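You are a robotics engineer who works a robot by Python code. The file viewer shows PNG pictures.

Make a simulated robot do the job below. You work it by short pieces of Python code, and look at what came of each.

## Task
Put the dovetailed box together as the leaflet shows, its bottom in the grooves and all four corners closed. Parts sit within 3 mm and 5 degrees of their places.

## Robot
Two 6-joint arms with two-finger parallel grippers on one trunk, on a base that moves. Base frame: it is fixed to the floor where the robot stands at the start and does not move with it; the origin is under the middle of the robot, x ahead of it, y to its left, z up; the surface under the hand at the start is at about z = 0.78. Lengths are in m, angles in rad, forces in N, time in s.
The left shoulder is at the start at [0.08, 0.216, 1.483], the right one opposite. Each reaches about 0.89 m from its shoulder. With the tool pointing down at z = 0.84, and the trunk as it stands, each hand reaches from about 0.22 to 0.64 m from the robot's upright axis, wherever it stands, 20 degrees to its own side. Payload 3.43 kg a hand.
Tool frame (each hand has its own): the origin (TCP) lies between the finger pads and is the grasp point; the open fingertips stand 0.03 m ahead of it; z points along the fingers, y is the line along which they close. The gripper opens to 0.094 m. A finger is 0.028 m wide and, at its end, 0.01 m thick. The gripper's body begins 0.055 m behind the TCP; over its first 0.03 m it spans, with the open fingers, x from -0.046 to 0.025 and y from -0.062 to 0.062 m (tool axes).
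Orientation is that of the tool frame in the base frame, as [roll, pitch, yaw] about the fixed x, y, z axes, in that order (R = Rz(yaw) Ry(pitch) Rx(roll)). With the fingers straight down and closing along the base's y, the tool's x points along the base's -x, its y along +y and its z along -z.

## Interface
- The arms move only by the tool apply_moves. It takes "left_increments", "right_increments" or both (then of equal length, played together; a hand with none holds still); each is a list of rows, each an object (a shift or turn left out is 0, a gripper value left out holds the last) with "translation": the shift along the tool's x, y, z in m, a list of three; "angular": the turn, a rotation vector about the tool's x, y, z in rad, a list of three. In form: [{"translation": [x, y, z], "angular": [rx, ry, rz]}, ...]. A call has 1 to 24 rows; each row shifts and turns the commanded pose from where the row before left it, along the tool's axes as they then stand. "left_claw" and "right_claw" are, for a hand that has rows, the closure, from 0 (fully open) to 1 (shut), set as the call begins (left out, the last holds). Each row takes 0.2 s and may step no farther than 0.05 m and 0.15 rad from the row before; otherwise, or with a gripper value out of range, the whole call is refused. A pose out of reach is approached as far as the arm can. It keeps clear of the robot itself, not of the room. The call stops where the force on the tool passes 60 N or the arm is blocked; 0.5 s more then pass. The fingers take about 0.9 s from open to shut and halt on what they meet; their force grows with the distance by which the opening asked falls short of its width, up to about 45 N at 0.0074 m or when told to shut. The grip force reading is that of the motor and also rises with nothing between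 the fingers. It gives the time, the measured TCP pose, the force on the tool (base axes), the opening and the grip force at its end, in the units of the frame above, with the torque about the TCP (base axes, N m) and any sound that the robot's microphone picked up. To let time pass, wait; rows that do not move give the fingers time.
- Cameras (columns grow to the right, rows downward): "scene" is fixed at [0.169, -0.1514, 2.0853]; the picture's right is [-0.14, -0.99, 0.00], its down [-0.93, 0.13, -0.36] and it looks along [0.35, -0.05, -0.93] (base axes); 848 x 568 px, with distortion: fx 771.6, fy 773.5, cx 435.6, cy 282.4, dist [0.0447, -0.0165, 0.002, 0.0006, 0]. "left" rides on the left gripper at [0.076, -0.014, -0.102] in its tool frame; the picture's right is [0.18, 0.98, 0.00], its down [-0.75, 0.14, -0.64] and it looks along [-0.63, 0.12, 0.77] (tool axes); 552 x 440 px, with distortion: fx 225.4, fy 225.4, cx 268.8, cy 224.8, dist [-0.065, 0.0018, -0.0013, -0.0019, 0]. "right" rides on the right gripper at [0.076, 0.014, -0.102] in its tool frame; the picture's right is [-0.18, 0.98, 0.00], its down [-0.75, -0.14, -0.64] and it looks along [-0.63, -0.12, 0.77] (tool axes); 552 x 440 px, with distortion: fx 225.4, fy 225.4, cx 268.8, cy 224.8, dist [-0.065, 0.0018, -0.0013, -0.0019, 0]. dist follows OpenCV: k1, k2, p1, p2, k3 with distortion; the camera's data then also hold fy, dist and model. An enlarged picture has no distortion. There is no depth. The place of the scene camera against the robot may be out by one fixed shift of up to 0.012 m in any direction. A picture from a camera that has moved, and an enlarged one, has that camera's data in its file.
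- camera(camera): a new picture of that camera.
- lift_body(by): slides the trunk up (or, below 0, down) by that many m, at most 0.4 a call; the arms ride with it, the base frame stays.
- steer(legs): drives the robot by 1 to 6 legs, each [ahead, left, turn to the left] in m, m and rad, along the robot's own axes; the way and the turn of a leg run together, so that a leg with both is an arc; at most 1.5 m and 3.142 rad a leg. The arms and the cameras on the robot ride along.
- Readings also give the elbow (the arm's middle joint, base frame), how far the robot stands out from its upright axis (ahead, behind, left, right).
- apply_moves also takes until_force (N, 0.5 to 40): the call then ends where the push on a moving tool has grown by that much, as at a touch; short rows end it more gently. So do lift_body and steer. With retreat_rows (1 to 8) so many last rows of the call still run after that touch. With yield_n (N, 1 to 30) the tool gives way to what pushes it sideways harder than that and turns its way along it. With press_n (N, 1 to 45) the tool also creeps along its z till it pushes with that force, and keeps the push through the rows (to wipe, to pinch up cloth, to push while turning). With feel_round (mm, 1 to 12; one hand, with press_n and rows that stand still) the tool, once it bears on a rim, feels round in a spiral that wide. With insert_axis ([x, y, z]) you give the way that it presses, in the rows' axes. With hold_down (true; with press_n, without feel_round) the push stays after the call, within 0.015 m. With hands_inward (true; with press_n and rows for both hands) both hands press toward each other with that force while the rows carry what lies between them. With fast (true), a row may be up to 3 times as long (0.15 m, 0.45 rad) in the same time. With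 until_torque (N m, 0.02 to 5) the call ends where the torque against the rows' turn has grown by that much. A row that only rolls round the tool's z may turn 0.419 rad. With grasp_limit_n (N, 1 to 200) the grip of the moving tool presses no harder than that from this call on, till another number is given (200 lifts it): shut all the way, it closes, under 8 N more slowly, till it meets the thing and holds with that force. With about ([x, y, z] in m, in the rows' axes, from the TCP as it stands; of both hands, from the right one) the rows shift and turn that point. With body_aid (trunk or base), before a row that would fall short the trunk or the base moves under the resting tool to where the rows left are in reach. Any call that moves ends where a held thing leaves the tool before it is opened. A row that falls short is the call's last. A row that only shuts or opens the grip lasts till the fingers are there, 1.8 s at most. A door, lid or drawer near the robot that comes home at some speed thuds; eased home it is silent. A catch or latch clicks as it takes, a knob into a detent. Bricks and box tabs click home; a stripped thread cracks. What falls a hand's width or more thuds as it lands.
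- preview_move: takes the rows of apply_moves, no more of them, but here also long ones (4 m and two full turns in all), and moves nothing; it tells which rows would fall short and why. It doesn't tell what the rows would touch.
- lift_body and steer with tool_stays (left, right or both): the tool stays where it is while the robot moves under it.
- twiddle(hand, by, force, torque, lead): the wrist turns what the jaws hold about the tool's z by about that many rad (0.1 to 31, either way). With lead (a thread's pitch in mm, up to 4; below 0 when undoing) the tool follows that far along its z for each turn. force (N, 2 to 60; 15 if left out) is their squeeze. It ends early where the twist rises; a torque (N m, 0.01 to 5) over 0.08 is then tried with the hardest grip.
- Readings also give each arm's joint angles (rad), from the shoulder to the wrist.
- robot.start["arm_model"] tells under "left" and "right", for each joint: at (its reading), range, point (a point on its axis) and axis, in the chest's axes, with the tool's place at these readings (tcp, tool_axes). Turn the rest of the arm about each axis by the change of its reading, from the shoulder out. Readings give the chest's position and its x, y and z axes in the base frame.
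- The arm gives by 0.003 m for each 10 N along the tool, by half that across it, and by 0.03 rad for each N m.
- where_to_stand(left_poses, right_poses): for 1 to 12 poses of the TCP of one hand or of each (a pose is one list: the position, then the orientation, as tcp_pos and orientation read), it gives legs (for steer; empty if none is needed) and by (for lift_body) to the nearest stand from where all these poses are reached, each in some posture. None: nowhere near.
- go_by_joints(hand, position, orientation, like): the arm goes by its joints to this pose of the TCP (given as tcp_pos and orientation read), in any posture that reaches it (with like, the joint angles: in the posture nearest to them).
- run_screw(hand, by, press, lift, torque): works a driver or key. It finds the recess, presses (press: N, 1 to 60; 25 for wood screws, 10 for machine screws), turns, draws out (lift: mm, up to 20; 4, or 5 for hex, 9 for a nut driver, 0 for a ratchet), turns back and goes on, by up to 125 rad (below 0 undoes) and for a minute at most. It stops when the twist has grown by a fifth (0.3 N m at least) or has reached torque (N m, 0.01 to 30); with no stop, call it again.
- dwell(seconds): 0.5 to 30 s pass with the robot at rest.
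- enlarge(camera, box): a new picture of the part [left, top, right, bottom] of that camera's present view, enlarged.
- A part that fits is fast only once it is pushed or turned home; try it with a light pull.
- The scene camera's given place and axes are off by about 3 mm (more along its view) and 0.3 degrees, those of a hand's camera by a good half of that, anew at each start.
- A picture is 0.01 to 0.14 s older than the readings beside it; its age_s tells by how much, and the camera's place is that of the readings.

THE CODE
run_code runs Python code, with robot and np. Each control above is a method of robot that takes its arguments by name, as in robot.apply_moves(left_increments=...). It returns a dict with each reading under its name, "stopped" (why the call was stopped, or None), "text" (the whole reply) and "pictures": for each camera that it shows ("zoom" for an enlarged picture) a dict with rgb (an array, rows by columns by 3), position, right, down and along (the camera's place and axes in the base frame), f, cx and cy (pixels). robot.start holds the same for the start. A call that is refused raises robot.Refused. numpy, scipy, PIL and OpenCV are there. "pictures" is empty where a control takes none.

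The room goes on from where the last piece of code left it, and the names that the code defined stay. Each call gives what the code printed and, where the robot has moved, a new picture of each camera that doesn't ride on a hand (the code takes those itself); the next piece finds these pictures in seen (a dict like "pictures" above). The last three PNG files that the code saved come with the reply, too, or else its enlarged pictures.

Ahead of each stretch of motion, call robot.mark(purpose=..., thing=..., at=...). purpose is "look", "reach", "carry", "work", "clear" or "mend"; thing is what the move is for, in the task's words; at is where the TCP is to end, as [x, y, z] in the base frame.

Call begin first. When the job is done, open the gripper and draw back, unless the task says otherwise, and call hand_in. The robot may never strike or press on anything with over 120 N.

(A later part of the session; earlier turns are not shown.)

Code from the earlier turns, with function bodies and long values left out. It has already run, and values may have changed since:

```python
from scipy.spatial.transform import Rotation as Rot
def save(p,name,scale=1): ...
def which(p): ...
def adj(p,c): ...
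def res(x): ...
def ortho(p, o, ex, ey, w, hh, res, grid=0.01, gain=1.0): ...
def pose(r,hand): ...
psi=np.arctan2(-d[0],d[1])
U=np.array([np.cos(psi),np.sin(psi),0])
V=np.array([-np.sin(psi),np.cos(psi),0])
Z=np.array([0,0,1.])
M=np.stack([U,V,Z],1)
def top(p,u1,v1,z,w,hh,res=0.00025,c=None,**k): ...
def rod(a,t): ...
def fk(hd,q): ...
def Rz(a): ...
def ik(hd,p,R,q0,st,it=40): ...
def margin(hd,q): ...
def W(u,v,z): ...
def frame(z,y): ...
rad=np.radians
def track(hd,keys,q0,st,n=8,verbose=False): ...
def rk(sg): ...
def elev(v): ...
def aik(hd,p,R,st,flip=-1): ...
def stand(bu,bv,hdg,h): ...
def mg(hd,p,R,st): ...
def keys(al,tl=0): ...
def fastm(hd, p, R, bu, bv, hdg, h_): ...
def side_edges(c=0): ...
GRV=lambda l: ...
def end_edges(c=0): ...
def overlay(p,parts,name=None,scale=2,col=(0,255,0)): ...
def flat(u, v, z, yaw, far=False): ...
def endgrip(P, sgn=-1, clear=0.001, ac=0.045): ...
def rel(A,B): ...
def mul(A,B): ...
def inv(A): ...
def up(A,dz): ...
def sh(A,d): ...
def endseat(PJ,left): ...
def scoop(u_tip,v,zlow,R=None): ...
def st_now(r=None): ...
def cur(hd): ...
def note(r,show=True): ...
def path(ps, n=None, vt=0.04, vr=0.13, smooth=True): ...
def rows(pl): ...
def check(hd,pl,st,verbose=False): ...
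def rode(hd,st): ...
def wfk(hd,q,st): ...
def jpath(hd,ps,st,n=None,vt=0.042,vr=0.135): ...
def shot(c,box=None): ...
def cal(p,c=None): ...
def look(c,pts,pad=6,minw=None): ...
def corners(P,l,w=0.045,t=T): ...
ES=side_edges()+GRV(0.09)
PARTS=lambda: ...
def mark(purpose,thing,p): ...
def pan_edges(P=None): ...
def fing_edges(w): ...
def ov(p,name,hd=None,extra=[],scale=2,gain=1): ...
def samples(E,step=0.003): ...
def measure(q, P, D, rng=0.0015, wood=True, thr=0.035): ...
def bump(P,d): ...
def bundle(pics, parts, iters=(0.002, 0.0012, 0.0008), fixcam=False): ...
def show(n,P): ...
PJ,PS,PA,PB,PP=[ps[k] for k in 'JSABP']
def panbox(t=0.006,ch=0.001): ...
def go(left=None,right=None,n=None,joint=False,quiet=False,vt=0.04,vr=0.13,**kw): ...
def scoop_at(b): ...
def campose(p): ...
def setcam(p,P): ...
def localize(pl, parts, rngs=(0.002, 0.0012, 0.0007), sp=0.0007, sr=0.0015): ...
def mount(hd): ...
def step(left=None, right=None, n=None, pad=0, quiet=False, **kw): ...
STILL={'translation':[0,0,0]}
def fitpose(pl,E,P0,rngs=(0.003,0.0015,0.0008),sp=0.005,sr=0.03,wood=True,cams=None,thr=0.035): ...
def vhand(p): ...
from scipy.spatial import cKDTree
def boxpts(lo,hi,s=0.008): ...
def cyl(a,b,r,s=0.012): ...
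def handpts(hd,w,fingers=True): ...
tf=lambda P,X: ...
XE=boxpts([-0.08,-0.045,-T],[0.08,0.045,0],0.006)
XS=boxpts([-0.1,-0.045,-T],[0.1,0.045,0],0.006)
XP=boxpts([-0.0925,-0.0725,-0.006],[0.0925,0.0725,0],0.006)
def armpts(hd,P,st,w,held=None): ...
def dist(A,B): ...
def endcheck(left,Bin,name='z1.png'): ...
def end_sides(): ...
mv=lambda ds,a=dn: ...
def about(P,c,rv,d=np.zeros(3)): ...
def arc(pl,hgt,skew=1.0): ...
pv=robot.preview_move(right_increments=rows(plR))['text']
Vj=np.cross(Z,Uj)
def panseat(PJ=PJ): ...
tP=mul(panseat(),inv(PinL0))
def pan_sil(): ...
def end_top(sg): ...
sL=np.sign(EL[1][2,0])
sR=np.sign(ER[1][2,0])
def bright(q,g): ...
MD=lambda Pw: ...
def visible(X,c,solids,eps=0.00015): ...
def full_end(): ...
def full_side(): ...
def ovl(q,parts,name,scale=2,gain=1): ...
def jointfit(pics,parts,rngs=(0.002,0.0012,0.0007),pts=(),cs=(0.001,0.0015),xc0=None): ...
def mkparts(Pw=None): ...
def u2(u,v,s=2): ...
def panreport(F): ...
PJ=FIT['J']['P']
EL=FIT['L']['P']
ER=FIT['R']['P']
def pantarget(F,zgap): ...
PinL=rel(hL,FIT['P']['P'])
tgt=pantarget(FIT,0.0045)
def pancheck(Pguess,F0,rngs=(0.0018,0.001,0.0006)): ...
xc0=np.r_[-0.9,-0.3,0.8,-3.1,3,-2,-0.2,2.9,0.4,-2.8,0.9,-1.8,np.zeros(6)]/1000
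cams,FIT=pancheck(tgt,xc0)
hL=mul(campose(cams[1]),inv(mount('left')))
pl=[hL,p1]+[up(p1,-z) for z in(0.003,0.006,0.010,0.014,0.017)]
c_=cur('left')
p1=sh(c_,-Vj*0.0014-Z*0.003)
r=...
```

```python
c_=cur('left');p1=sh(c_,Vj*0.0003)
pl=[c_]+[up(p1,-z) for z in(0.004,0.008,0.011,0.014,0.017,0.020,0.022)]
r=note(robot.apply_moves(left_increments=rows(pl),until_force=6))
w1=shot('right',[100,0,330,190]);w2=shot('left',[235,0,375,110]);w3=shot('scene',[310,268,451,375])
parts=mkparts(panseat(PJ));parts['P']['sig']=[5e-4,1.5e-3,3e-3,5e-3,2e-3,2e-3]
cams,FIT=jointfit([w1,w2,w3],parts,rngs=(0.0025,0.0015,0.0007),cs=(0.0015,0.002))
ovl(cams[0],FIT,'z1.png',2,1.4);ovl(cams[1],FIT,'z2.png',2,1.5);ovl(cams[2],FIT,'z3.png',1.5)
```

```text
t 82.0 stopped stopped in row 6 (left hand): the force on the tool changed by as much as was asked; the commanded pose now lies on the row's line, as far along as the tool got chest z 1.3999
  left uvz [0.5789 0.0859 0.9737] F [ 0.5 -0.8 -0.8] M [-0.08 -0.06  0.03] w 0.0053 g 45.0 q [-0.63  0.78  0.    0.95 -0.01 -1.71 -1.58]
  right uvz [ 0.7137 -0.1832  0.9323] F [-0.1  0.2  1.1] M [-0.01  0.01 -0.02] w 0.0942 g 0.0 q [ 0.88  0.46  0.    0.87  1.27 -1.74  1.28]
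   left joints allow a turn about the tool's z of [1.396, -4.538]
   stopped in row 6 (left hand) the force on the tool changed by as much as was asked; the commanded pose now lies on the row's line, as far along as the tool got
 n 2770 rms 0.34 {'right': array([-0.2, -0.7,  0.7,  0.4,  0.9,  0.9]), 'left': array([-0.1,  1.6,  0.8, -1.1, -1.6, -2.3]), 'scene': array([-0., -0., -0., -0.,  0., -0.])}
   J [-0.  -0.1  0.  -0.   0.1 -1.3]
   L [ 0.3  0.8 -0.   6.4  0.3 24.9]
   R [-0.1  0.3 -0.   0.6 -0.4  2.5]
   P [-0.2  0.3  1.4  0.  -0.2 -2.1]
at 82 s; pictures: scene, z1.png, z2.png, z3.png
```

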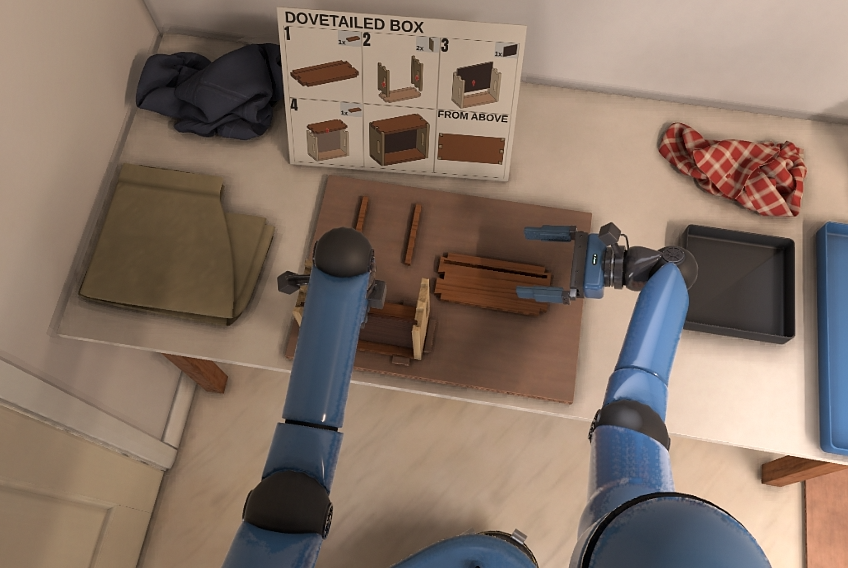

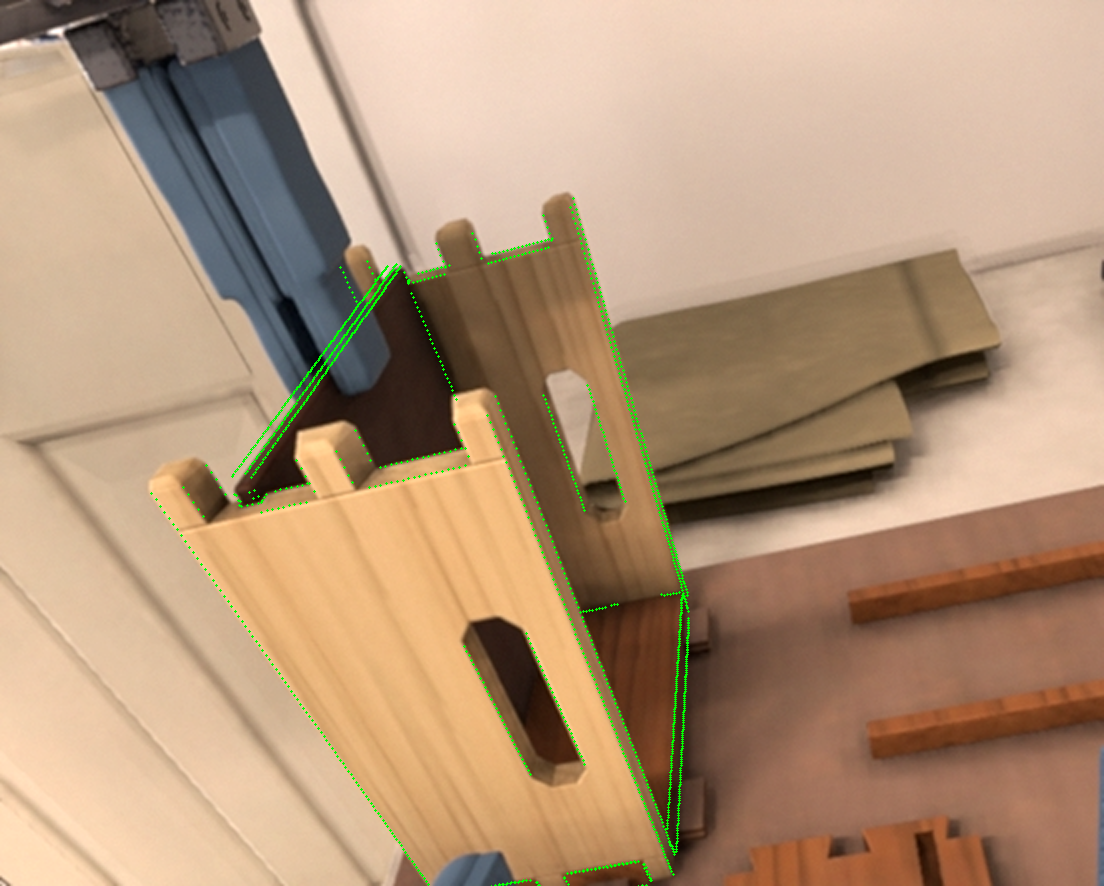

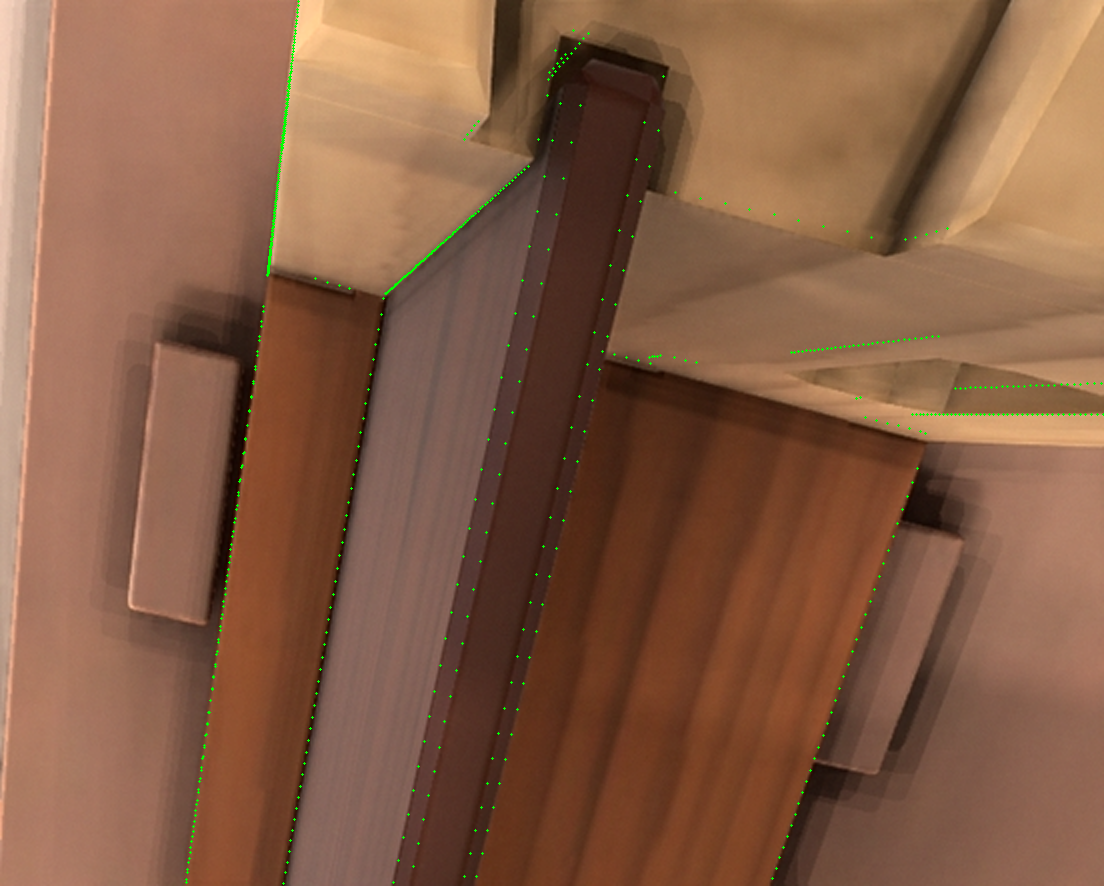

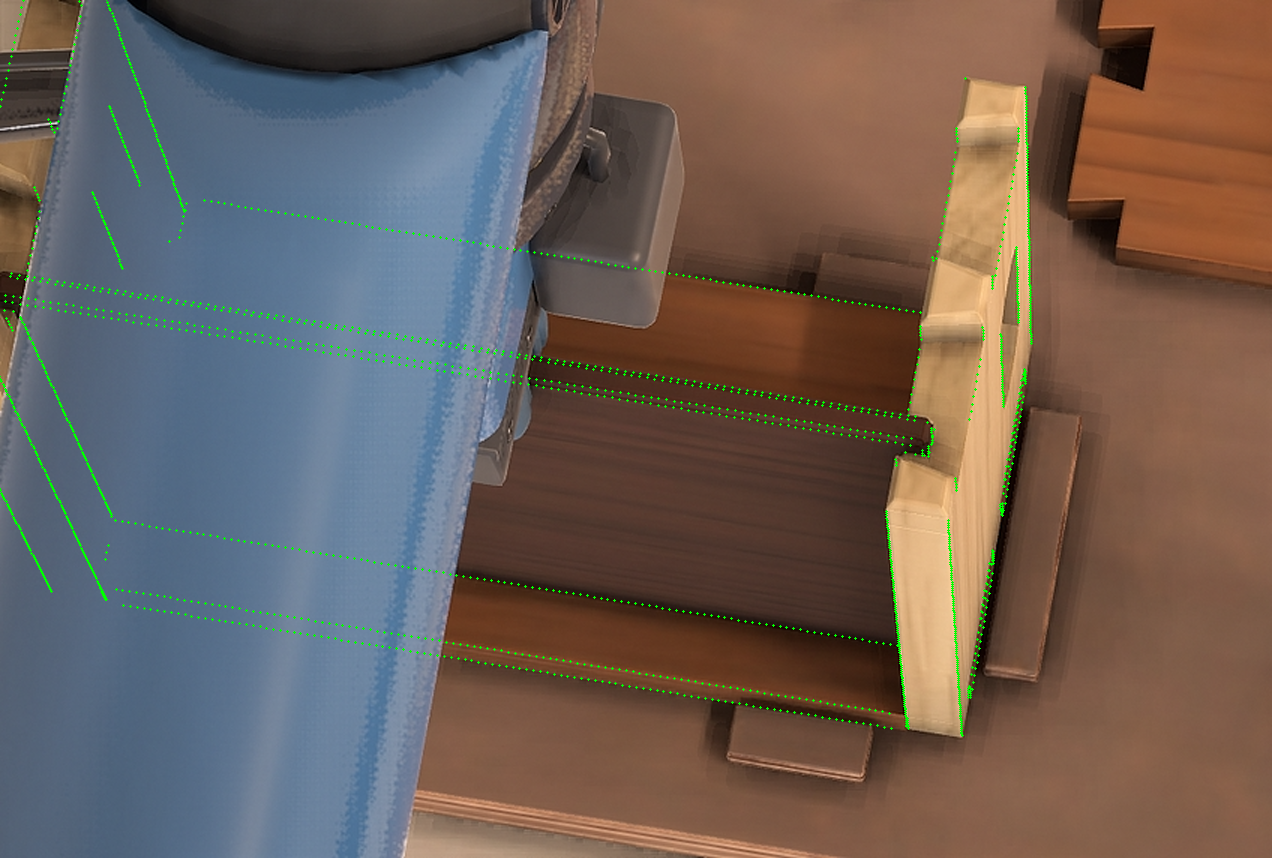

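```python
gS=endgrip(PS,ac=0.042);SinR=rel(gS,PS);SinL=(np.array([0,0,0.028]),np.eye(3))
def topseat(PJ=PJ):
    Uj=PJ[1][:,1];return PJ[0]+Z*0.136,np.stack([np.cross(Z,Uj),Uj,-Z],1)
tT=mul(topseat(),inv(SinL));print(tT[0]@M)
st=st_now();st[3]=1.335
qS=aik('right',*gS,st);qT=aik('left',*up(tT,0.03),st);print(qS,margin('right',qS),qT,margin('left',qT))
XBOX=np.vstack([tf(EL,XE),tf(ER,XE),tf(PJ,XS),tf(panseat(PJ),XP)]);TB=cKDTree(XBOX)
res_=[]
for u_ in(0.5,0.55,0.6,0.65):
 for v_ in(-0.15,-0.1,-0.05,0,0.05):
  for z_ in(1.04,1.08,1.12):
   for gm in(10,20,30,40):
    for yw in(0,15,30):
        Rl=Rz(rad(yw))@frame(-V*np.cos(rad(gm))-Z*np.sin(rad(gm)),U);Sw=(W(u_,v_,z_),Rl)
        hl=mul(Sw,inv(SinL));hr=mul(Sw,inv(SinR));ql=aik('left',*hl,st);qr=aik('right',*hr,st)
        if ql is None or qr is None: continue
        mg_=min(margin('left',ql).min(),margin('right',qr).min(),ql[3]-0.4,qr[3]-0.4)
        if mg_<0.2: continue
        cl=TB.query(np.vstack([tf(Sw,XS[::5]),tf(hl,handpts('left',0.094)[::3]),tf(hr,handpts('right',0.09)[::3])]))[0].min()
        if cl<0.04: continue
        res_.append((np.abs(ql-qT)[:5].sum()+0.5*np.abs(qr-qS)[:6].sum(),mg_,cl,u_,v_,z_,gm,yw))
for x_ in sorted(res_)[:12]: print(np.round(x_,2))
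```

```text
[0.6056 0.0868 0.9734]
[ 0.8084  0.4233  0.      0.9935  0.9919 -1.6329  1.3491] [1.0591 1.5752 0.9585 1.8704 0.3742 1.6528] [-0.6268  0.9361  0.      0.9337  0.0001 -1.8701 -1.5798] [1.2407 1.2281 0.8988 2.8623 0.137  1.4222]
at 82 s; pictures: none, as the robot has not moved
```

```python
for u_,v_,z_,gm,yw in((0.55,-0.1,1.08,30,0),(0.55,-0.1,1.08,20,15),(0.6,-0.05,1.08,20,0),(0.55,-0.1,1.08,10,30),(0.6,-0.1,1.08,0,0)):
    Rl=Rz(rad(yw))@frame(-V*np.cos(rad(gm))-Z*np.sin(rad(gm)),U);Sw=(W(u_,v_,z_),Rl)
    hl=mul(Sw,inv(SinL));hr=mul(Sw,inv(SinR))
    print(aik('left',*hl,st),aik('right',*hr,st),hr[1][:,2]@M,hr[0]@M)
```

```text
[-0.6     0.7363  0.      1.2847  1.103  -1.8173 -1.1884] [ 0.822   0.189   0.      2.3168  1.4042 -2.0668 -0.7249] [-0.      0.8829 -0.4695] [ 0.55   -0.1445  1.1236]
[-0.5775  0.5419  0.      1.5155  1.1681 -1.5613 -1.0456] [ 0.7042  0.3691  0.      2.1968  1.4116 -2.2868 -0.7505] [-0.204   0.7612 -0.6157] [ 0.5594 -0.1351  1.1307]
[-0.4957  0.9119  0.      0.828   1.2442 -1.7571 -1.4565] [ 0.5867  0.3658  0.      2.2027  1.1366 -2.0913 -0.674 ] [-0.      0.788  -0.6157] [ 0.6    -0.0863  1.1307]
[-0.5982  0.3497  0.      1.6982  1.1722 -1.2341 -0.9811] [ 0.5762  0.4979  0.      2.1068  1.3701 -2.4855 -0.8462] [-0.3346  0.5795 -0.7431] [ 0.5635 -0.1233  1.1362]
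[-0.5527  0.9263  0.      0.5488  1.5631 -1.6515 -1.6664] [ 0.526   0.51    0.      2.2234  0.9349 -2.4278 -0.6466] [ 0.      0.5299 -0.848 ] [ 0.6    -0.1168  1.14  ]
at 82 s; pictures: none, as the robot has not moved
```

```python
res_=[]
for hT in(1.335,1.375):
 st[3]=hT
 for u_ in(0.5,0.55,0.6,0.65,0.7):
  for v_ in(-0.2,-0.15,-0.1,-0.05,0,0.05,0.1):
   for z_ in(0.96,1.0,1.04,1.08,1.12):
    for gm in(10,20,30,40,50):
     for yw in(-30,-15,0,15):
        Rl=Rz(rad(yw))@frame(-V*np.cos(rad(gm))-Z*np.sin(rad(gm)),U);Sw=(W(u_,v_,z_),Rl)
        hl=mul(Sw,inv(SinL));hr=mul(Sw,inv(SinR))
        bu,bv=(np.array([st[0],st[1],0])@M)[:2]
        mg_=min(fastm('left',*hl,bu,bv,st[2]-psi,hT),fastm('right',*hr,bu,bv,st[2]-psi,hT))
        if mg_<0.1: continue
        ql=aik('left',*hl,st);qr=aik('right',*hr,st)
        cl=TB.query(np.vstack([tf(Sw,XS[::5]),tf(hl,handpts('left',0.094)[::3]),tf(hr,handpts('right',0.09)[::3])]))[0].min()
        if cl<0.035: continue
        res_.append((mg_,np.abs(ql-qT)[:6].sum(),cl,hT,u_,v_,z_,gm,yw))
for x_ in sorted(res_,reverse=True)[:25]: print(np.round(x_,3))
```

```text
[ 0.223  2.519  0.04   1.375  0.5    0.05   1.    30.    15.   ]
[ 0.204  2.524  0.037  1.375  0.5    0.1    1.    20.    15.   ]
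[ 0.203  1.576  0.054  1.375  0.6    0.05   1.08  40.    15.   ]
[ 0.198  1.688  0.04   1.375  0.6    0.1    1.08  30.    15.   ]
[ 0.183  1.07   0.048  1.375  0.6   -0.05   1.08  40.     0.   ]
[ 0.182  1.494  0.046  1.375  0.6    0.1    1.08  40.    15.   ]
[ 0.172  2.308  0.042  1.375  0.5    0.05   1.    40.    15.   ]
[ 0.171  1.29   0.066  1.375  0.6    0.     1.08  50.    15.   ]
[ 0.169  2.55   0.047  1.375  0.5    0.05   1.04  30.    15.   ]
[ 0.169  2.55   0.04   1.335  0.5    0.05   1.    30.    15.   ]
[ 0.167  1.116  0.106  1.335  0.65   0.05   1.12  50.    15.   ]
[ 0.167  0.993  0.106  1.375  0.65   0.     1.12  50.    15.   ]
[ 0.167  0.993  0.066  1.335  0.65   0.     1.08  50.    15.   ]
[ 0.166  1.013  0.106  1.335  0.65   0.     1.12  50.    15.   ]
[ 0.16   1.353  0.094  1.335  0.65   0.05   1.12  40.    15.   ]
[ 0.159  1.131  0.054  1.375  0.6    0.     1.08  40.     0.   ]
[ 0.158  2.331  0.038  1.375  0.5    0.     1.    40.    15.   ]
[ 0.157  1.55   0.094  1.375  0.6    0.05   1.12  40.    15.   ]
[ 0.157  1.55   0.054  1.335  0.6    0.05   1.08  40.    15.   ]
[  0.157   0.99    0.059   1.375   0.55   -0.15    1.04   50.    -15.   ]
[  0.157   0.99    0.052   1.335   0.55   -0.15    1.     50.    -15.   ]
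[ 0.156  0.845  0.064  1.375  0.6   -0.05   1.08  50.     0.   ]
[ 0.155  1.068  0.066  1.375  0.65   0.     1.08  50.    15.   ]
[ 0.154  1.71   0.078  1.375  0.6    0.1    1.12  30.    15.   ]
[ 0.154  1.71   0.04   1.335  0.6    0.1    1.08  30.    15.   ]
at 82 s; pictures: none, as the robot has not moved
```

```python
gm=rad(41);Rl=Rz(rad(3))@frame(-V*np.cos(gm)-Z*np.sin(gm),U);SH=(W(0.605,-0.055,1.08),Rl)
hlH=mul(SH,inv(SinL));hrH=mul(SH,inv(SinR));preH=sh(hlH,-hlH[1][:,2]*0.03)
st=st_now();dz=st[3]-1.37;c_=cur('left')
plL=jpath('left',[up(c_,0.04),up(preH,dz)],st,12);plR=jpath('right',[cur('right'),up(gS,0.018+dz)],st,12)
check('left',plL,st);check('right',plR,st)
print(np.round([dist(XBOX,armpts('left',a,st,0.094)) for a in plL],3),np.round([dist(XBOX,armpts('right',a,st,0.094)) for a in plR],3))
st2=list(st);st2[3]=1.37
print('pre',dist(XBOX,armpts('left',preH,st2,0.094)));check('right',[up(gS,0.018),gS],st2)
mid=up(sh(gS,-V*0.03),0.11)
plC=jpath('right',[gS,up(gS,0.03),mid,hrH],st2,24);check('right',plC,st2);print(max(np.linalg.norm(x['angular']) for x in rows(plC)))
XL_=armpts('left',preH,st2,0.094)
for b in plC:
    B_=armpts('right',b,st2,0.09,(XS,SinR));print('box %.3f left %.3f low %.3f umax %.3f'%(dist(XBOX,B_),dist(XL_,B_),B_[:,2].min(),(B_@U).max()),b[0]@M)
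```

```text
left n 12 min margins [1.24 1.25 0.98 1.97 0.17 1.43] maxstep 0.08 end [-0.54  0.91  1.01  0.9  -1.83 -1.33]
right n 12 min margins [1.   1.6  0.85 1.6  0.28 1.71] maxstep 0.03 end [ 0.81  0.44  0.9   0.99 -1.6   1.29]
[0.055 0.055 0.056 0.059 0.064 0.071 0.077 0.086 0.099 0.115 0.132 0.151 0.161] [0.138 0.137 0.135 0.134 0.133 0.132 0.131 0.131 0.13  0.13  0.13  0.13  0.13 ]
pre 0.13067144717838977
right n 1 min margins [1.06 1.63 0.76 1.87 0.46 1.78] maxstep 0.11 end [ 0.81  0.48  0.79  0.99 -1.55  1.22]
right n 24 min margins [1.   1.35 0.57 1.46 0.15 1.47] maxstep 0.17 end [ 0.73  0.19  1.99  1.41 -1.86 -1.  ]
0.15422821459777714
box 0.022 left 0.219 low 0.797 umax 0.779 [ 0.7167 -0.1765  0.8262]
box 0.021 left 0.203 low 0.821 umax 0.778 [ 0.7161 -0.1764  0.8501]
box 0.028 left 0.192 low 0.866 umax 0.781 [ 0.7187 -0.1894  0.8957]
box 0.040 left 0.167 low 0.910 umax 0.779 [ 0.7172 -0.2063  0.9398]
box 0.038 left 0.135 low 0.942 umax 0.783 [ 0.7181 -0.2033  0.9787]
box 0.035 left 0.107 low 0.964 umax 0.781 [ 0.7138 -0.199   1.0077]
box 0.037 left 0.084 low 0.979 umax 0.777 [ 0.7075 -0.194   1.0295]
box 0.041 left 0.062 low 0.987 umax 0.770 [ 0.7005 -0.1888  1.0463]
box 0.045 left 0.041 low 0.986 umax 0.762 [ 0.6933 -0.1834  1.0595]
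box 0.046 left 0.022 low 0.985 umax 0.752 [ 0.6862 -0.178   1.0701]
box 0.046 left 0.007 low 0.984 umax 0.741 [ 0.6793 -0.1726  1.0787]
box 0.045 left 0.003 low 0.983 umax 0.729 [ 0.6727 -0.1672  1.0858]
box 0.043 left 0.006 low 0.982 umax 0.717 [ 0.6664 -0.162   1.0916]
box 0.040 left 0.013 low 0.981 umax 0.705 [ 0.6603 -0.1568  1.0964]
box 0.037 left 0.020 low 0.981 umax 0.703 [ 0.6544 -0.1516  1.1003]
box 0.035 left 0.028 low 0.980 umax 0.705 [ 0.6488 -0.1466  1.1036]
box 0.033 left 0.030 low 0.979 umax 0.707 [ 0.6434 -0.1416  1.1063]
box 0.031 left 0.025 low 0.978 umax 0.708 [ 0.6381 -0.1368  1.1085]
box 0.029 left 0.022 low 0.978 umax 0.707 [ 0.6331 -0.132   1.1103]
box 0.028 left 0.021 low 0.977 umax 0.704 [ 0.6282 -0.1273  1.1117]
box 0.029 left 0.018 low 0.976 umax 0.700 [ 0.6234 -0.1226  1.1127]
box 0.032 left 0.016 low 0.975 umax 0.694 [ 0.6188 -0.1181  1.1135]
box 0.037 left 0.015 low 0.975 umax 0.687 [ 0.6143 -0.1136  1.114 ]
box 0.044 left 0.015 low 0.974 umax 0.679 [ 0.6099 -0.1092  1.1142]
box 0.048 left 0.016 low 0.974 umax 0.675 [ 0.6077 -0.107   1.1143]
at 82 s; pictures: none, as the robot has not moved
```

```python
waitH=sh(hlH,V*0.095+Z*0.03)
plL=jpath('left',[up(c_,0.04),up(waitH,dz)],st,12);check('left',plL,st)
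dd_=[dist(XBOX,armpts('left',a,st,0.094)) for a in plL];print(np.round(dd_,3),dist(XBOX,armpts('left',waitH,st2,0.094)))
XL_=armpts('left',waitH,st2,0.094);print(np.round([dist(XL_,armpts('right',b,st2,0.09,(XS,SinR))) for b in plC],3))
assert min(dd_)>0.03
mark('clear','bottom panel',up(c_,0.04)[0])
r=note(robot.apply_moves(left_increments=[STILL],left_claw=0.75),False)
c_=cur('left');pl1=path([c_,up(c_,0.04)],3)
plL=pl1+jpath('left',[pl1[-1],up(waitH,dz)],st,11)[1:];plR=jpath('right',[cur('right'),up(gS,0.018+dz)],st,14)
mark('reach','last side board',up(gS,0.018)[0])
r=note(robot.apply_moves(left_increments=rows(plL),right_increments=rows(plR),left_claw=0),False)
r=note(robot.lift_body(by=float(1.37-st_now()[3])))
m2=shot('right',[150,100,400,275]);m3=shot('right',[150,0,400,140])
cR,x=localize([m2,m3],[(ES,PS)],rngs=(0.0045,0.003,0.0015,0.0007),sp=0.002,sr=0.002);hR=mul(cR,inv(mount('right')))
print((gS[0]-hR[0])@M,Rot.from_matrix(rel(hR,gS)[1]).as_rotvec())
overlay(adj(cal(m2),x),[(ES,PS),(fing_edges(0.094),hR)],'z1.png')
save(shot('scene',[280,255,450,375]),'z2.png',1.5)
```

```text
left n 12 min margins [1.25 1.19 0.89 1.96 0.11 1.43] maxstep 0.09 end [-0.42  0.97  0.93  0.91 -1.9  -1.42]
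[0.055 0.056 0.058 0.062 0.069 0.078 0.089 0.101 0.116 0.132 0.149 0.167 0.177] 0.14788451191334048
[0.28  0.268 0.233 0.201 0.171 0.146 0.124 0.101 0.08  0.065 0.056 0.053 0.054 0.06  0.061 0.058 0.056 0.057 0.061 0.065 0.069 0.072 0.074 0.076 0.077]
t 87.5 stopped None chest z 1.3712
  left uvz [0.606  0.0602 1.1307] F [-0.3  0.1 -0.1] M [-0.    0.01 -0.02] w 0.0937 g 0.2 q [-0.43  0.98  0.    0.91  0.9  -1.89 -1.42]
  right uvz [ 0.7175 -0.1773  0.847 ] F [-0.5  0.2  0.8] M [ 0.01  0.   -0.01] w 0.0942 g 0.0 q [ 0.81  0.45  0.    0.88  1.   -1.59  1.28]
  localize [-1.3 -1.1  0.5  1.5  0.2 -0.3] 584 0.23
[-0.0009  0.0025 -0.019 ] [ 0.0005 -0.0072  0.0022]
at 87 s; pictures: scene, z1.png, z2.png
```

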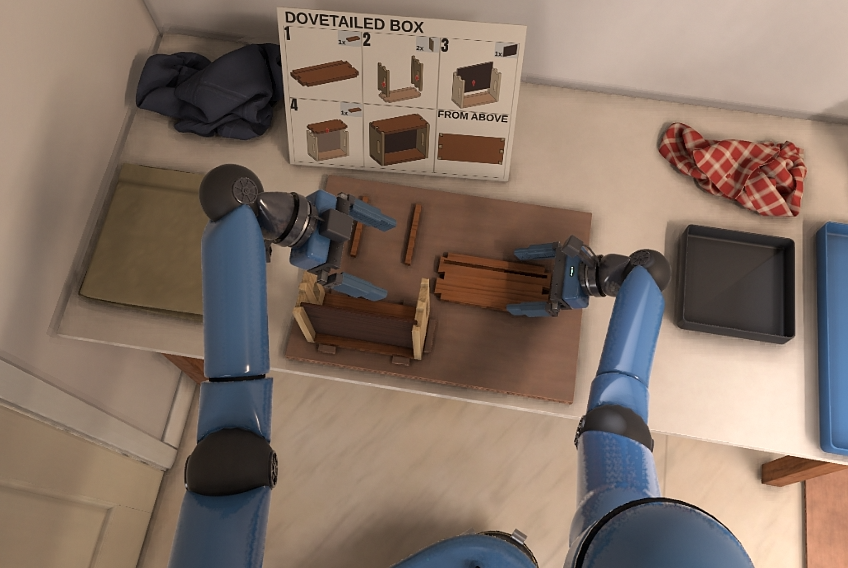

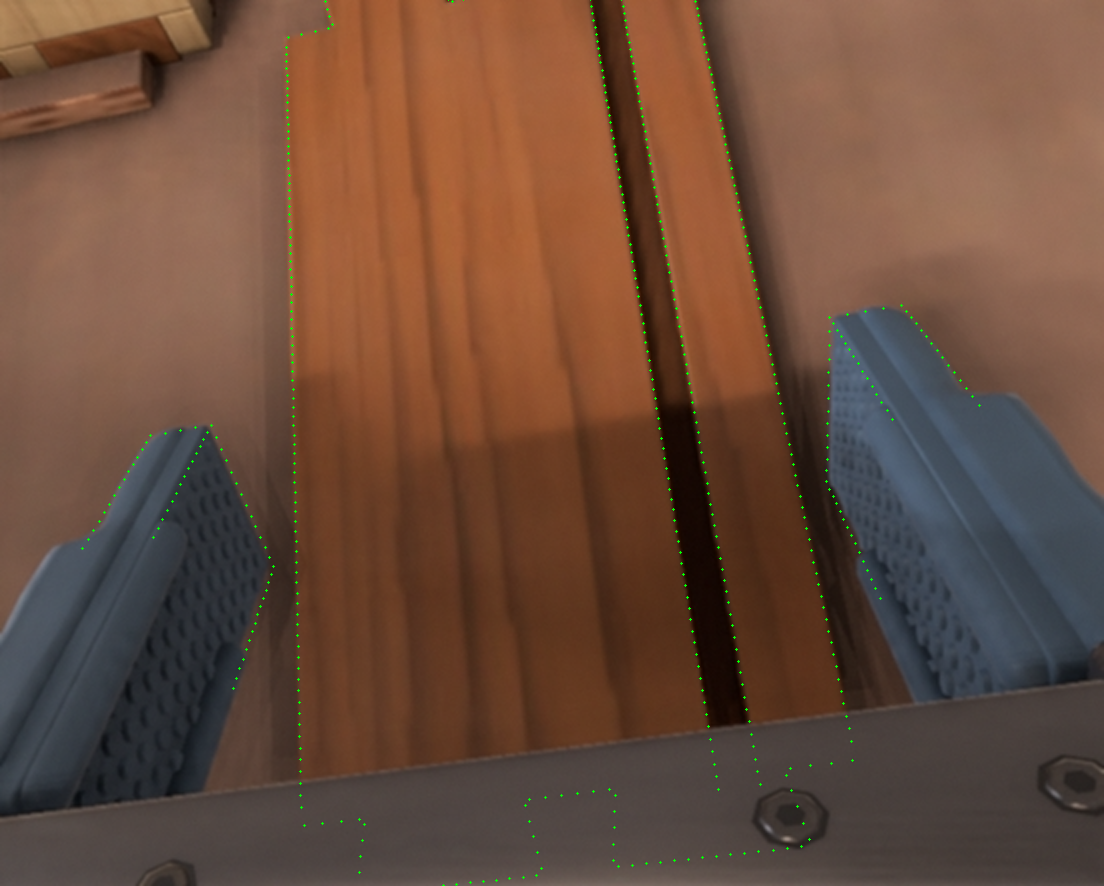

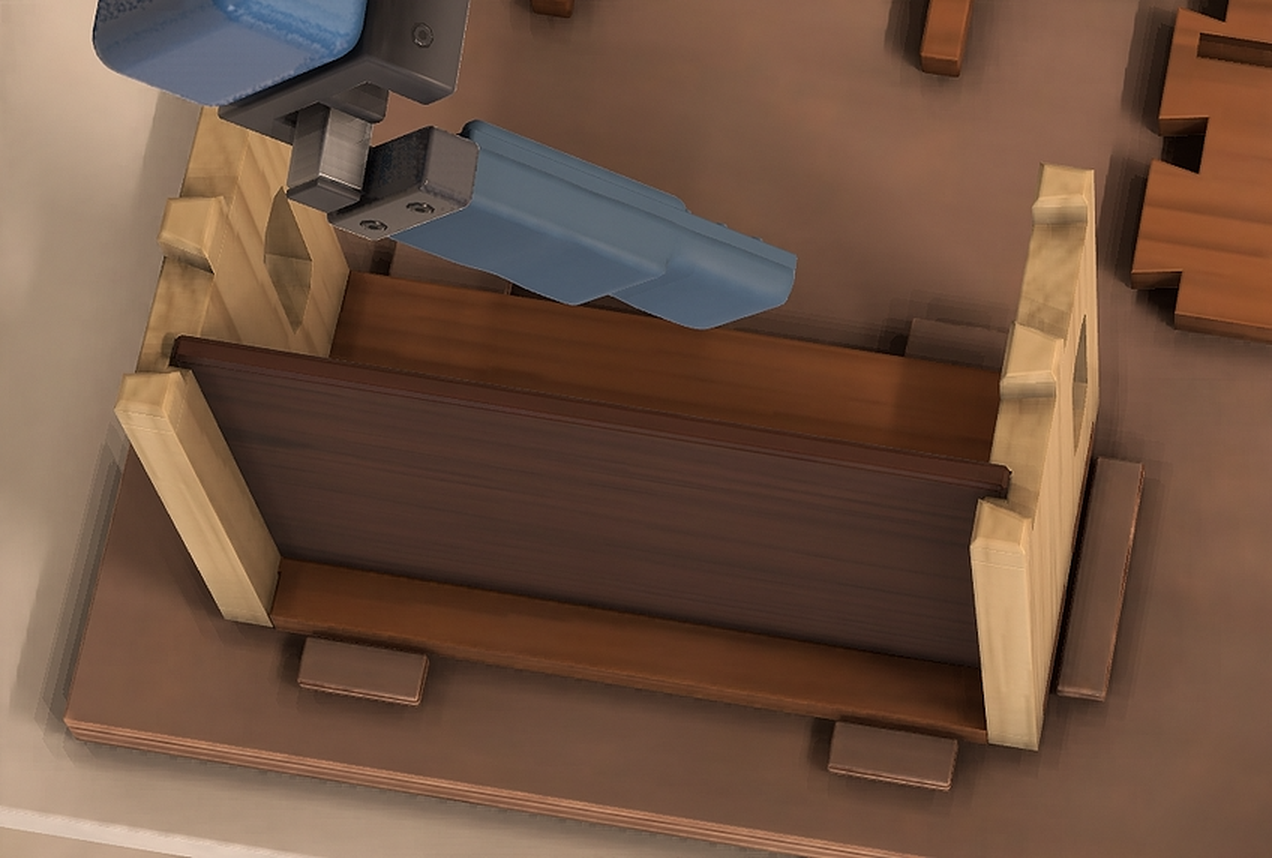

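```python
t1=shot('scene',[280,265,421,360]);t2=shot('scene',[320,270,461,370]);t3=shot('right',[40,0,200,110])
parts=mkparts(sh(panseat(PJ),-Z*0.001));parts['P']['sig']=[5e-4,1e-3,1e-3,2e-3,2e-3,2e-3]
cams,FIT=jointfit([t1,t2],parts,rngs=(0.0012,0.0008,0.0005))
ovl(cams[0],FIT,'z1.png',1.5);ovl(cams[1],FIT,'z2.png',1.5)
def pinpos(F):
    o={}
    for n,sg in(('L',sL),('R',sR)): o[n]=np.array([tf(F[n]['P'],np.array([sg*0.08,b,0])) for b in(-0.04,0,0.04)])
    return o
pp=pinpos(FIT);print(pp['L']@M,pp['R']@M,(pp['L']-pp['R'])@M)
mark('reach','last side board',gS[0])
pl=[hR,up(gS,0.0145),up(gS,0.009),up(gS,0.004),up(gS,0.0003)]
r=note(robot.apply_moves(right_increments=rows(pl),until_force=6))
if r['stopped'] is None:
    r=note(robot.apply_moves(right_increments=[STILL],right_claw=1))
m4=shot('right',[150,100,400,275]);m5=shot('right',[170,0,370,150]);qs_=[setcam(p,mount('right')) for p in(m4,m5)]
SinR2=fitpose([m4,m5],ES,SinR,cams=qs_);print(SinR2[0],SinR[0])
overlay(qs_[1],[(ES,SinR2)],'z3.png');
```

```text
n 2655 rms 0.31 {'scene': array([-0.,  0., -0., -0.,  0.,  0.])}
   J [-0.1 -0.1 -0.  -0.   0.   0.7]
   L [ 0.3 -0.3  0.  -1.4  0.1 -6.9]
   R [-0.2  0.3  0.   0.5  0.   3.3]
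   P [ 0.3  0.4  0.4  0.9  0.5 -2.9]
[[0.566  0.1755 0.9574]
 [0.606  0.1751 0.9574]
 [0.646  0.1748 0.9573]] [[ 0.5653 -0.0002  0.9574]
 [ 0.6053 -0.0003  0.9574]
 [ 0.6453 -0.0004  0.9574]] [[ 0.0007  0.1757 -0.    ]
 [ 0.0007  0.1754 -0.0001]
 [ 0.0007  0.1752 -0.0001]]
t 88.6 stopped None chest z 1.3711
  left uvz [0.608  0.0605 1.1284] F [1.2 0.5 0. ] M [-0.03  0.01  0.03] w 0.0937 g 0.1 q [-0.43  0.98  0.    0.91  0.9  -1.89 -1.42]
  right uvz [ 0.7179 -0.1757  0.825 ] F [-0.3 -0.5 -0.8] M [0.01 0.03 0.01] w 0.0942 g 0.0 q [ 0.81  0.48  0.    0.78  0.99 -1.55  1.22]
   right joints allow a turn about the tool's z of [1.745, -4.189]
t 89.6 stopped None chest z 1.371
  left uvz [0.6077 0.0607 1.1285] F [-0.5 -0.4  0.5] M [-0.01 -0.01  0.02] w 0.0937 g 0.0 q [-0.43  0.98  0.    0.91  0.9  -1.89 -1.42]
  right uvz [ 0.7175 -0.1763  0.8249] F [-1.   0.1  0.9] M [-0.06 -0.01  0.02] w 0.089 g 44.7 q [ 0.81  0.48  0.    0.78  0.99 -1.55  1.22]
   left_mean force [-0.04, 0.15, -0.02]
   right_mean force [-0.06, 0.38, 0.96]
   right joints allow a turn about the tool's z of [1.745, -4.189]
  fitpose [ 0.2 -0.1  0.4 -3.4 -4.5 -3.9] 498 0.24
[ 0.0177 -0.0001  0.0602] [0.0176 0.     0.0598]
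at 90 s; pictures: scene, z1.png, z2.png, z3.png
```

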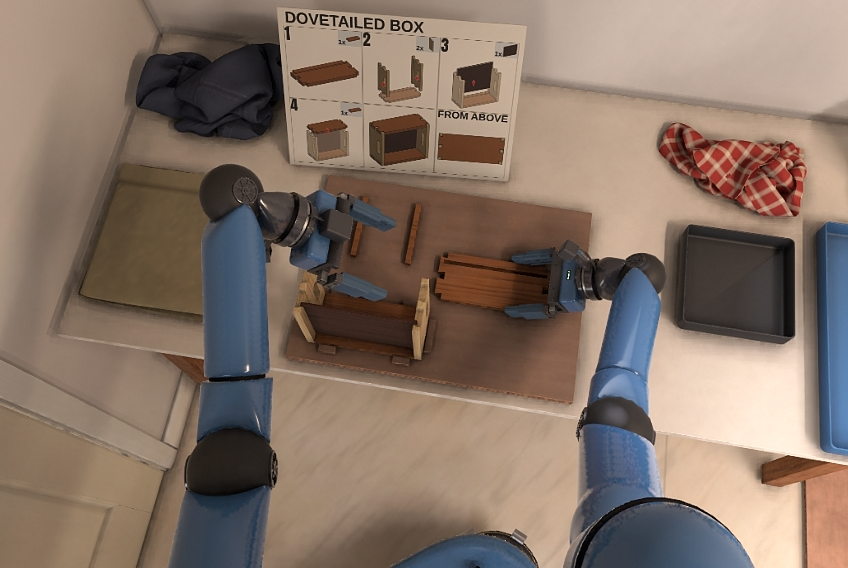

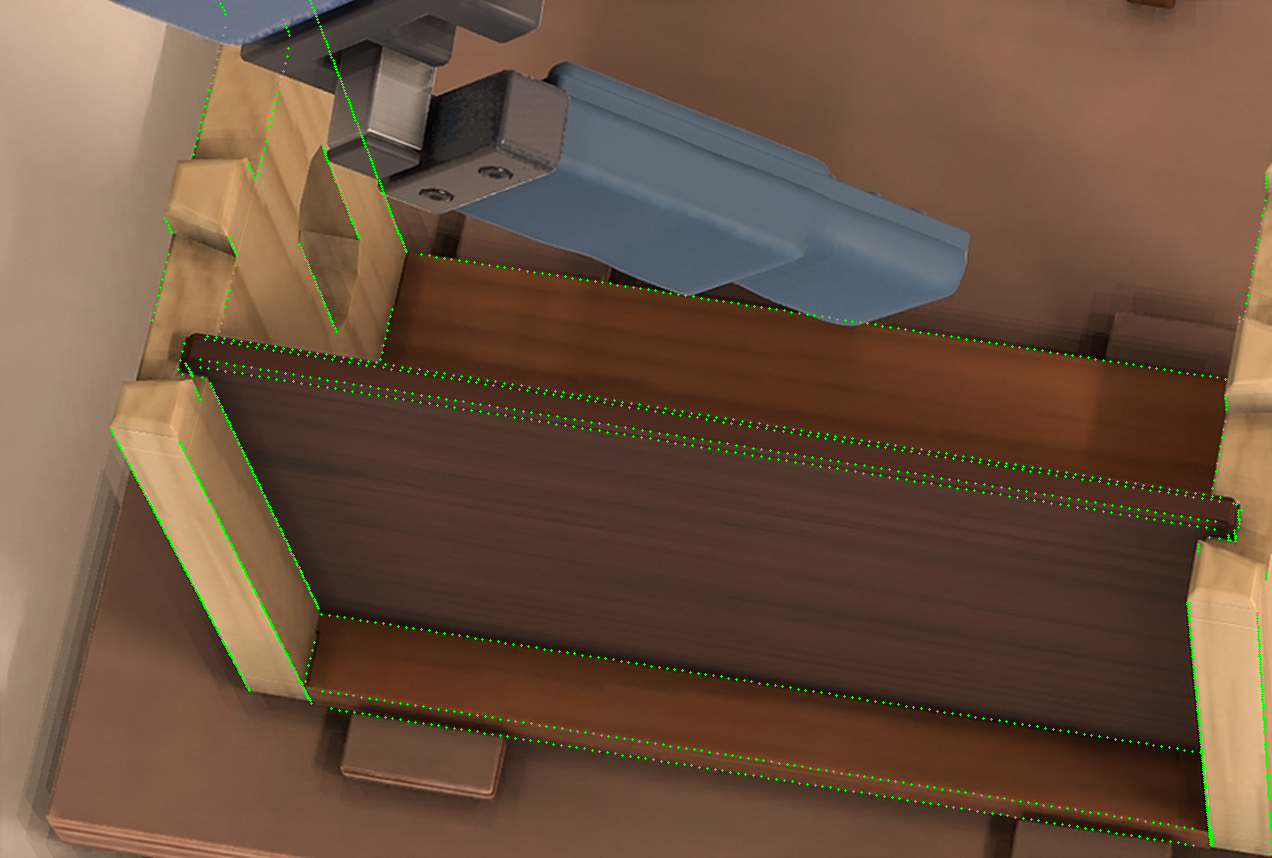

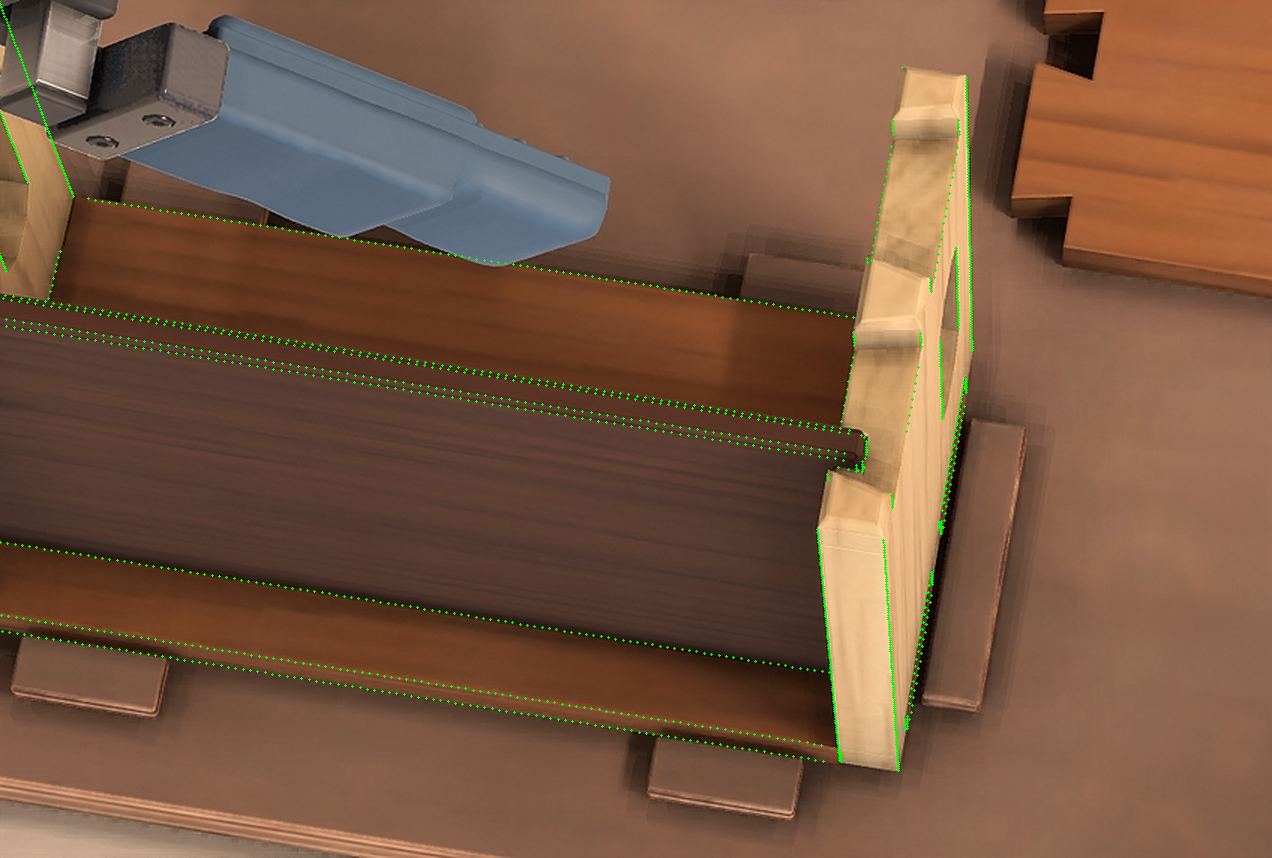

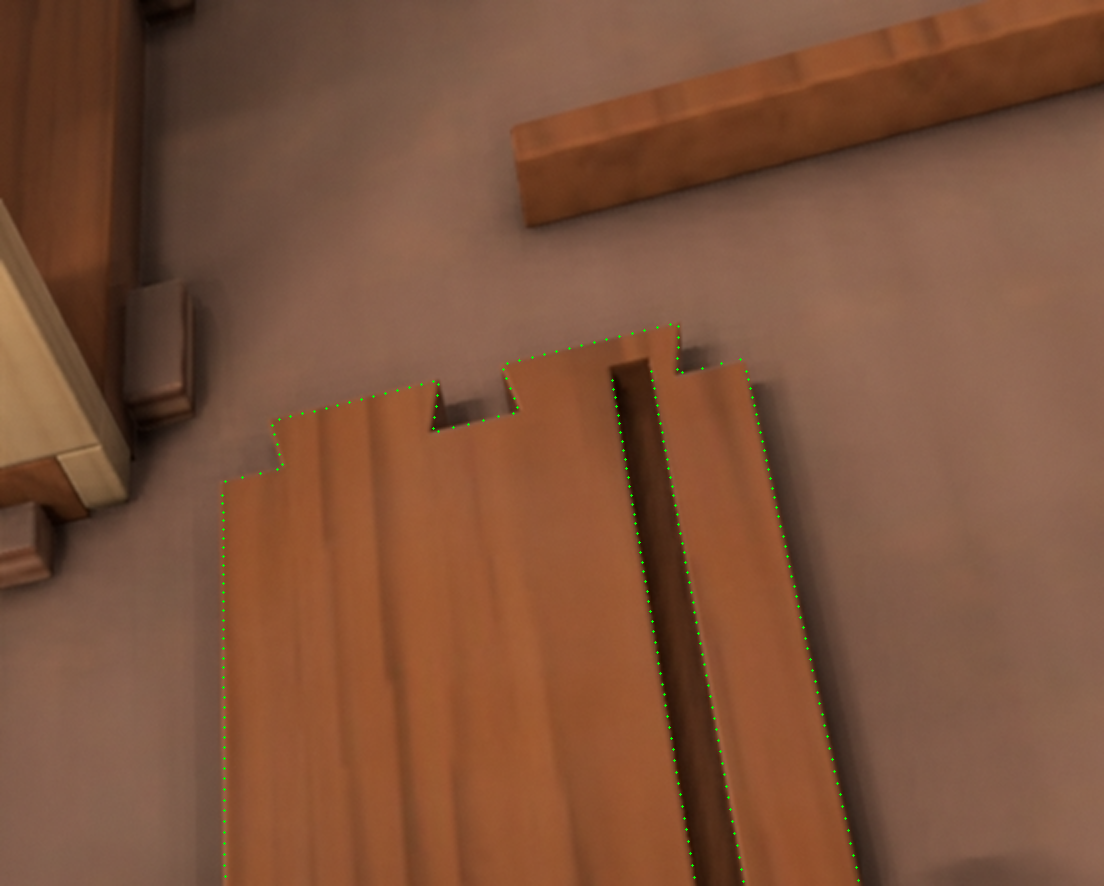

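```python
PJ=FIT['J']['P'];EL=FIT['L']['P'];ER=FIT['R']['P'];PPs=FIT['P']['P']
SinR=SinR2;hrH=mul(SH,inv(SinR));preH=sh(hlH,-hlH[1][:,2]*0.024)
st=st_now();c_=cur('right');mid=up(sh(c_,-V*0.04+U*0.005),0.11)
pl1=path([c_,up(sh(c_,-V*0.004),0.025),mid],5)
plC=jpath('right',[mid,hrH],st,22);check('right',pl1,st);check('right',plC,st)
plL=path([cur('left'),preH],6);plL=[plL[0]]*16+plL;check('left',plL,st)
db=[dist(XBOX,armpts('right',b,st,0.09,(XS,SinR))) for b in pl1+plC];dl=[dist(armpts('left',a,st,0.094),armpts('right',b,st,0.09,(XS,SinR))) for a,b in zip(plL,plC)]
print(np.round(db,3),np.round(dl,3),max(np.linalg.norm(x['angular']) for x in rows(plC)))
assert min(db)>0.018 and min(dl[:-2])>0.02
mark('carry','last side board',hrH[0])
r=note(robot.apply_moves(right_increments=rows(pl1)),False)
plC=jpath('right',[cur('right'),hrH],st,22)
pv=robot.preview_move(left_increments=rows(plL),right_increments=rows(plC))['text'];print(pv)
if 'every row' in pv:
    r=note(robot.apply_moves(left_increments=rows(plL),right_increments=rows(plC)))
save(shot('left'),'z1.png',2);save(shot('right'),'z2.png',2)
```

```text
right n 5 min margins [0.98 1.58 0.81 1.85 0.19 1.51] maxstep 0.15 end [ 0.88  0.44  1.2   1.01 -1.82  1.5 ]
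right n 22 min margins [0.99 1.35 0.58 1.46 0.15 1.57] maxstep 0.12 end [ 0.73  0.19  1.99  1.4  -1.86 -1.  ]
left n 22 min margins [1.32 1.17 0.85 1.97 0.12 1.58] maxstep 0.03 end [-0.54  0.91  0.99  0.89 -1.82 -1.34]
[0.022 0.023 0.025 0.032 0.044 0.051 0.051 0.047 0.041 0.038 0.034 0.03  0.024 0.018 0.012 0.009 0.008 0.007 0.006 0.006 0.004 0.003 0.002 0.001 0.003 0.013
 0.026 0.041 0.048] [0.21  0.207 0.198 0.182 0.164 0.149 0.136 0.125 0.118 0.114 0.111 0.11  0.109 0.108 0.106 0.102 0.098 0.088 0.071 0.054 0.037 0.019 0.01 ] 0.1506971252168297
Traceback (most recent call last):
  File "code66", line 10, in <module>
    assert min(db)>0.018 and min(dl[:-2])>0.02
           ^^^^^^^^^^^^^^^^^^^^^^^^^^^^^^^^^^^
AssertionError
at 90 s; pictures: none, as the robot has not moved
```

```python
XSH=np.vstack([tf(SinR,XS),handpts('right',0.09)]);XL_=armpts('left',cur('left'),st,0.094);TL_=cKDTree(XL_)
best=[]
for dv in(0,0.02,0.04):
  for dzz in(0.02,0.035,0.05):
    for du in(0,0.02,0.04):
        pl0=jpath('right',[mid,hrH],st,24);s=np.linspace(0,1,25)
        pl=[sh(p,(-V*dv+Z*dzz+U*du)*np.sin(np.pi*x_**1.2)) for p,x_ in zip(pl0,s)]
        qs=np.array([aik('right',*p,st) for p in pl]);mg_=min(margin('right',q).min() for q in qs)
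        best.append((min(TB.query(tf(p,XSH[::3]))[0].min() for p in pl),mg_,min(TL_.query(tf(p,XSH[::3]))[0].min() for p in pl),dv,dzz,du))
for b in best: print(np.round(b,3))
```

```text
[0.007 0.146 0.076 0.    0.02  0.   ]
[0.009 0.148 0.076 0.    0.02  0.02 ]
[0.016 0.148 0.077 0.    0.02  0.04 ]
[0.016 0.133 0.074 0.    0.035 0.   ]
[0.017 0.146 0.075 0.    0.035 0.02 ]
[0.026 0.148 0.075 0.    0.035 0.04 ]
[0.026 0.12  0.066 0.    0.05  0.   ]
[0.027 0.135 0.068 0.    0.05  0.02 ]
[0.034 0.147 0.065 0.    0.05  0.04 ]
[0.018 0.11  0.077 0.02  0.02  0.   ]
[0.02  0.124 0.077 0.02  0.02  0.02 ]
[0.024 0.135 0.077 0.02  0.02  0.04 ]
[0.026 0.098 0.077 0.02  0.035 0.   ]
[0.027 0.113 0.077 0.02  0.035 0.02 ]
[0.031 0.126 0.077 0.02  0.035 0.04 ]
[0.035 0.086 0.076 0.02  0.05  0.   ]
[0.035 0.101 0.076 0.02  0.05  0.02 ]
[0.039 0.116 0.076 0.02  0.05  0.04 ]
[0.026 0.075 0.077 0.04  0.02  0.   ]
[0.026 0.091 0.077 0.04  0.02  0.02 ]
[0.029 0.106 0.077 0.04  0.02  0.04 ]
[0.033 0.063 0.077 0.04  0.035 0.   ]
[0.033 0.08  0.077 0.04  0.035 0.02 ]
[0.035 0.095 0.077 0.04  0.035 0.04 ]
[0.039 0.052 0.077 0.04  0.05  0.   ]
[0.039 0.068 0.077 0.04  0.05  0.02 ]
[0.041 0.085 0.077 0.04  0.05  0.04 ]
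at 90 s; pictures: none, as the robot has not moved
```

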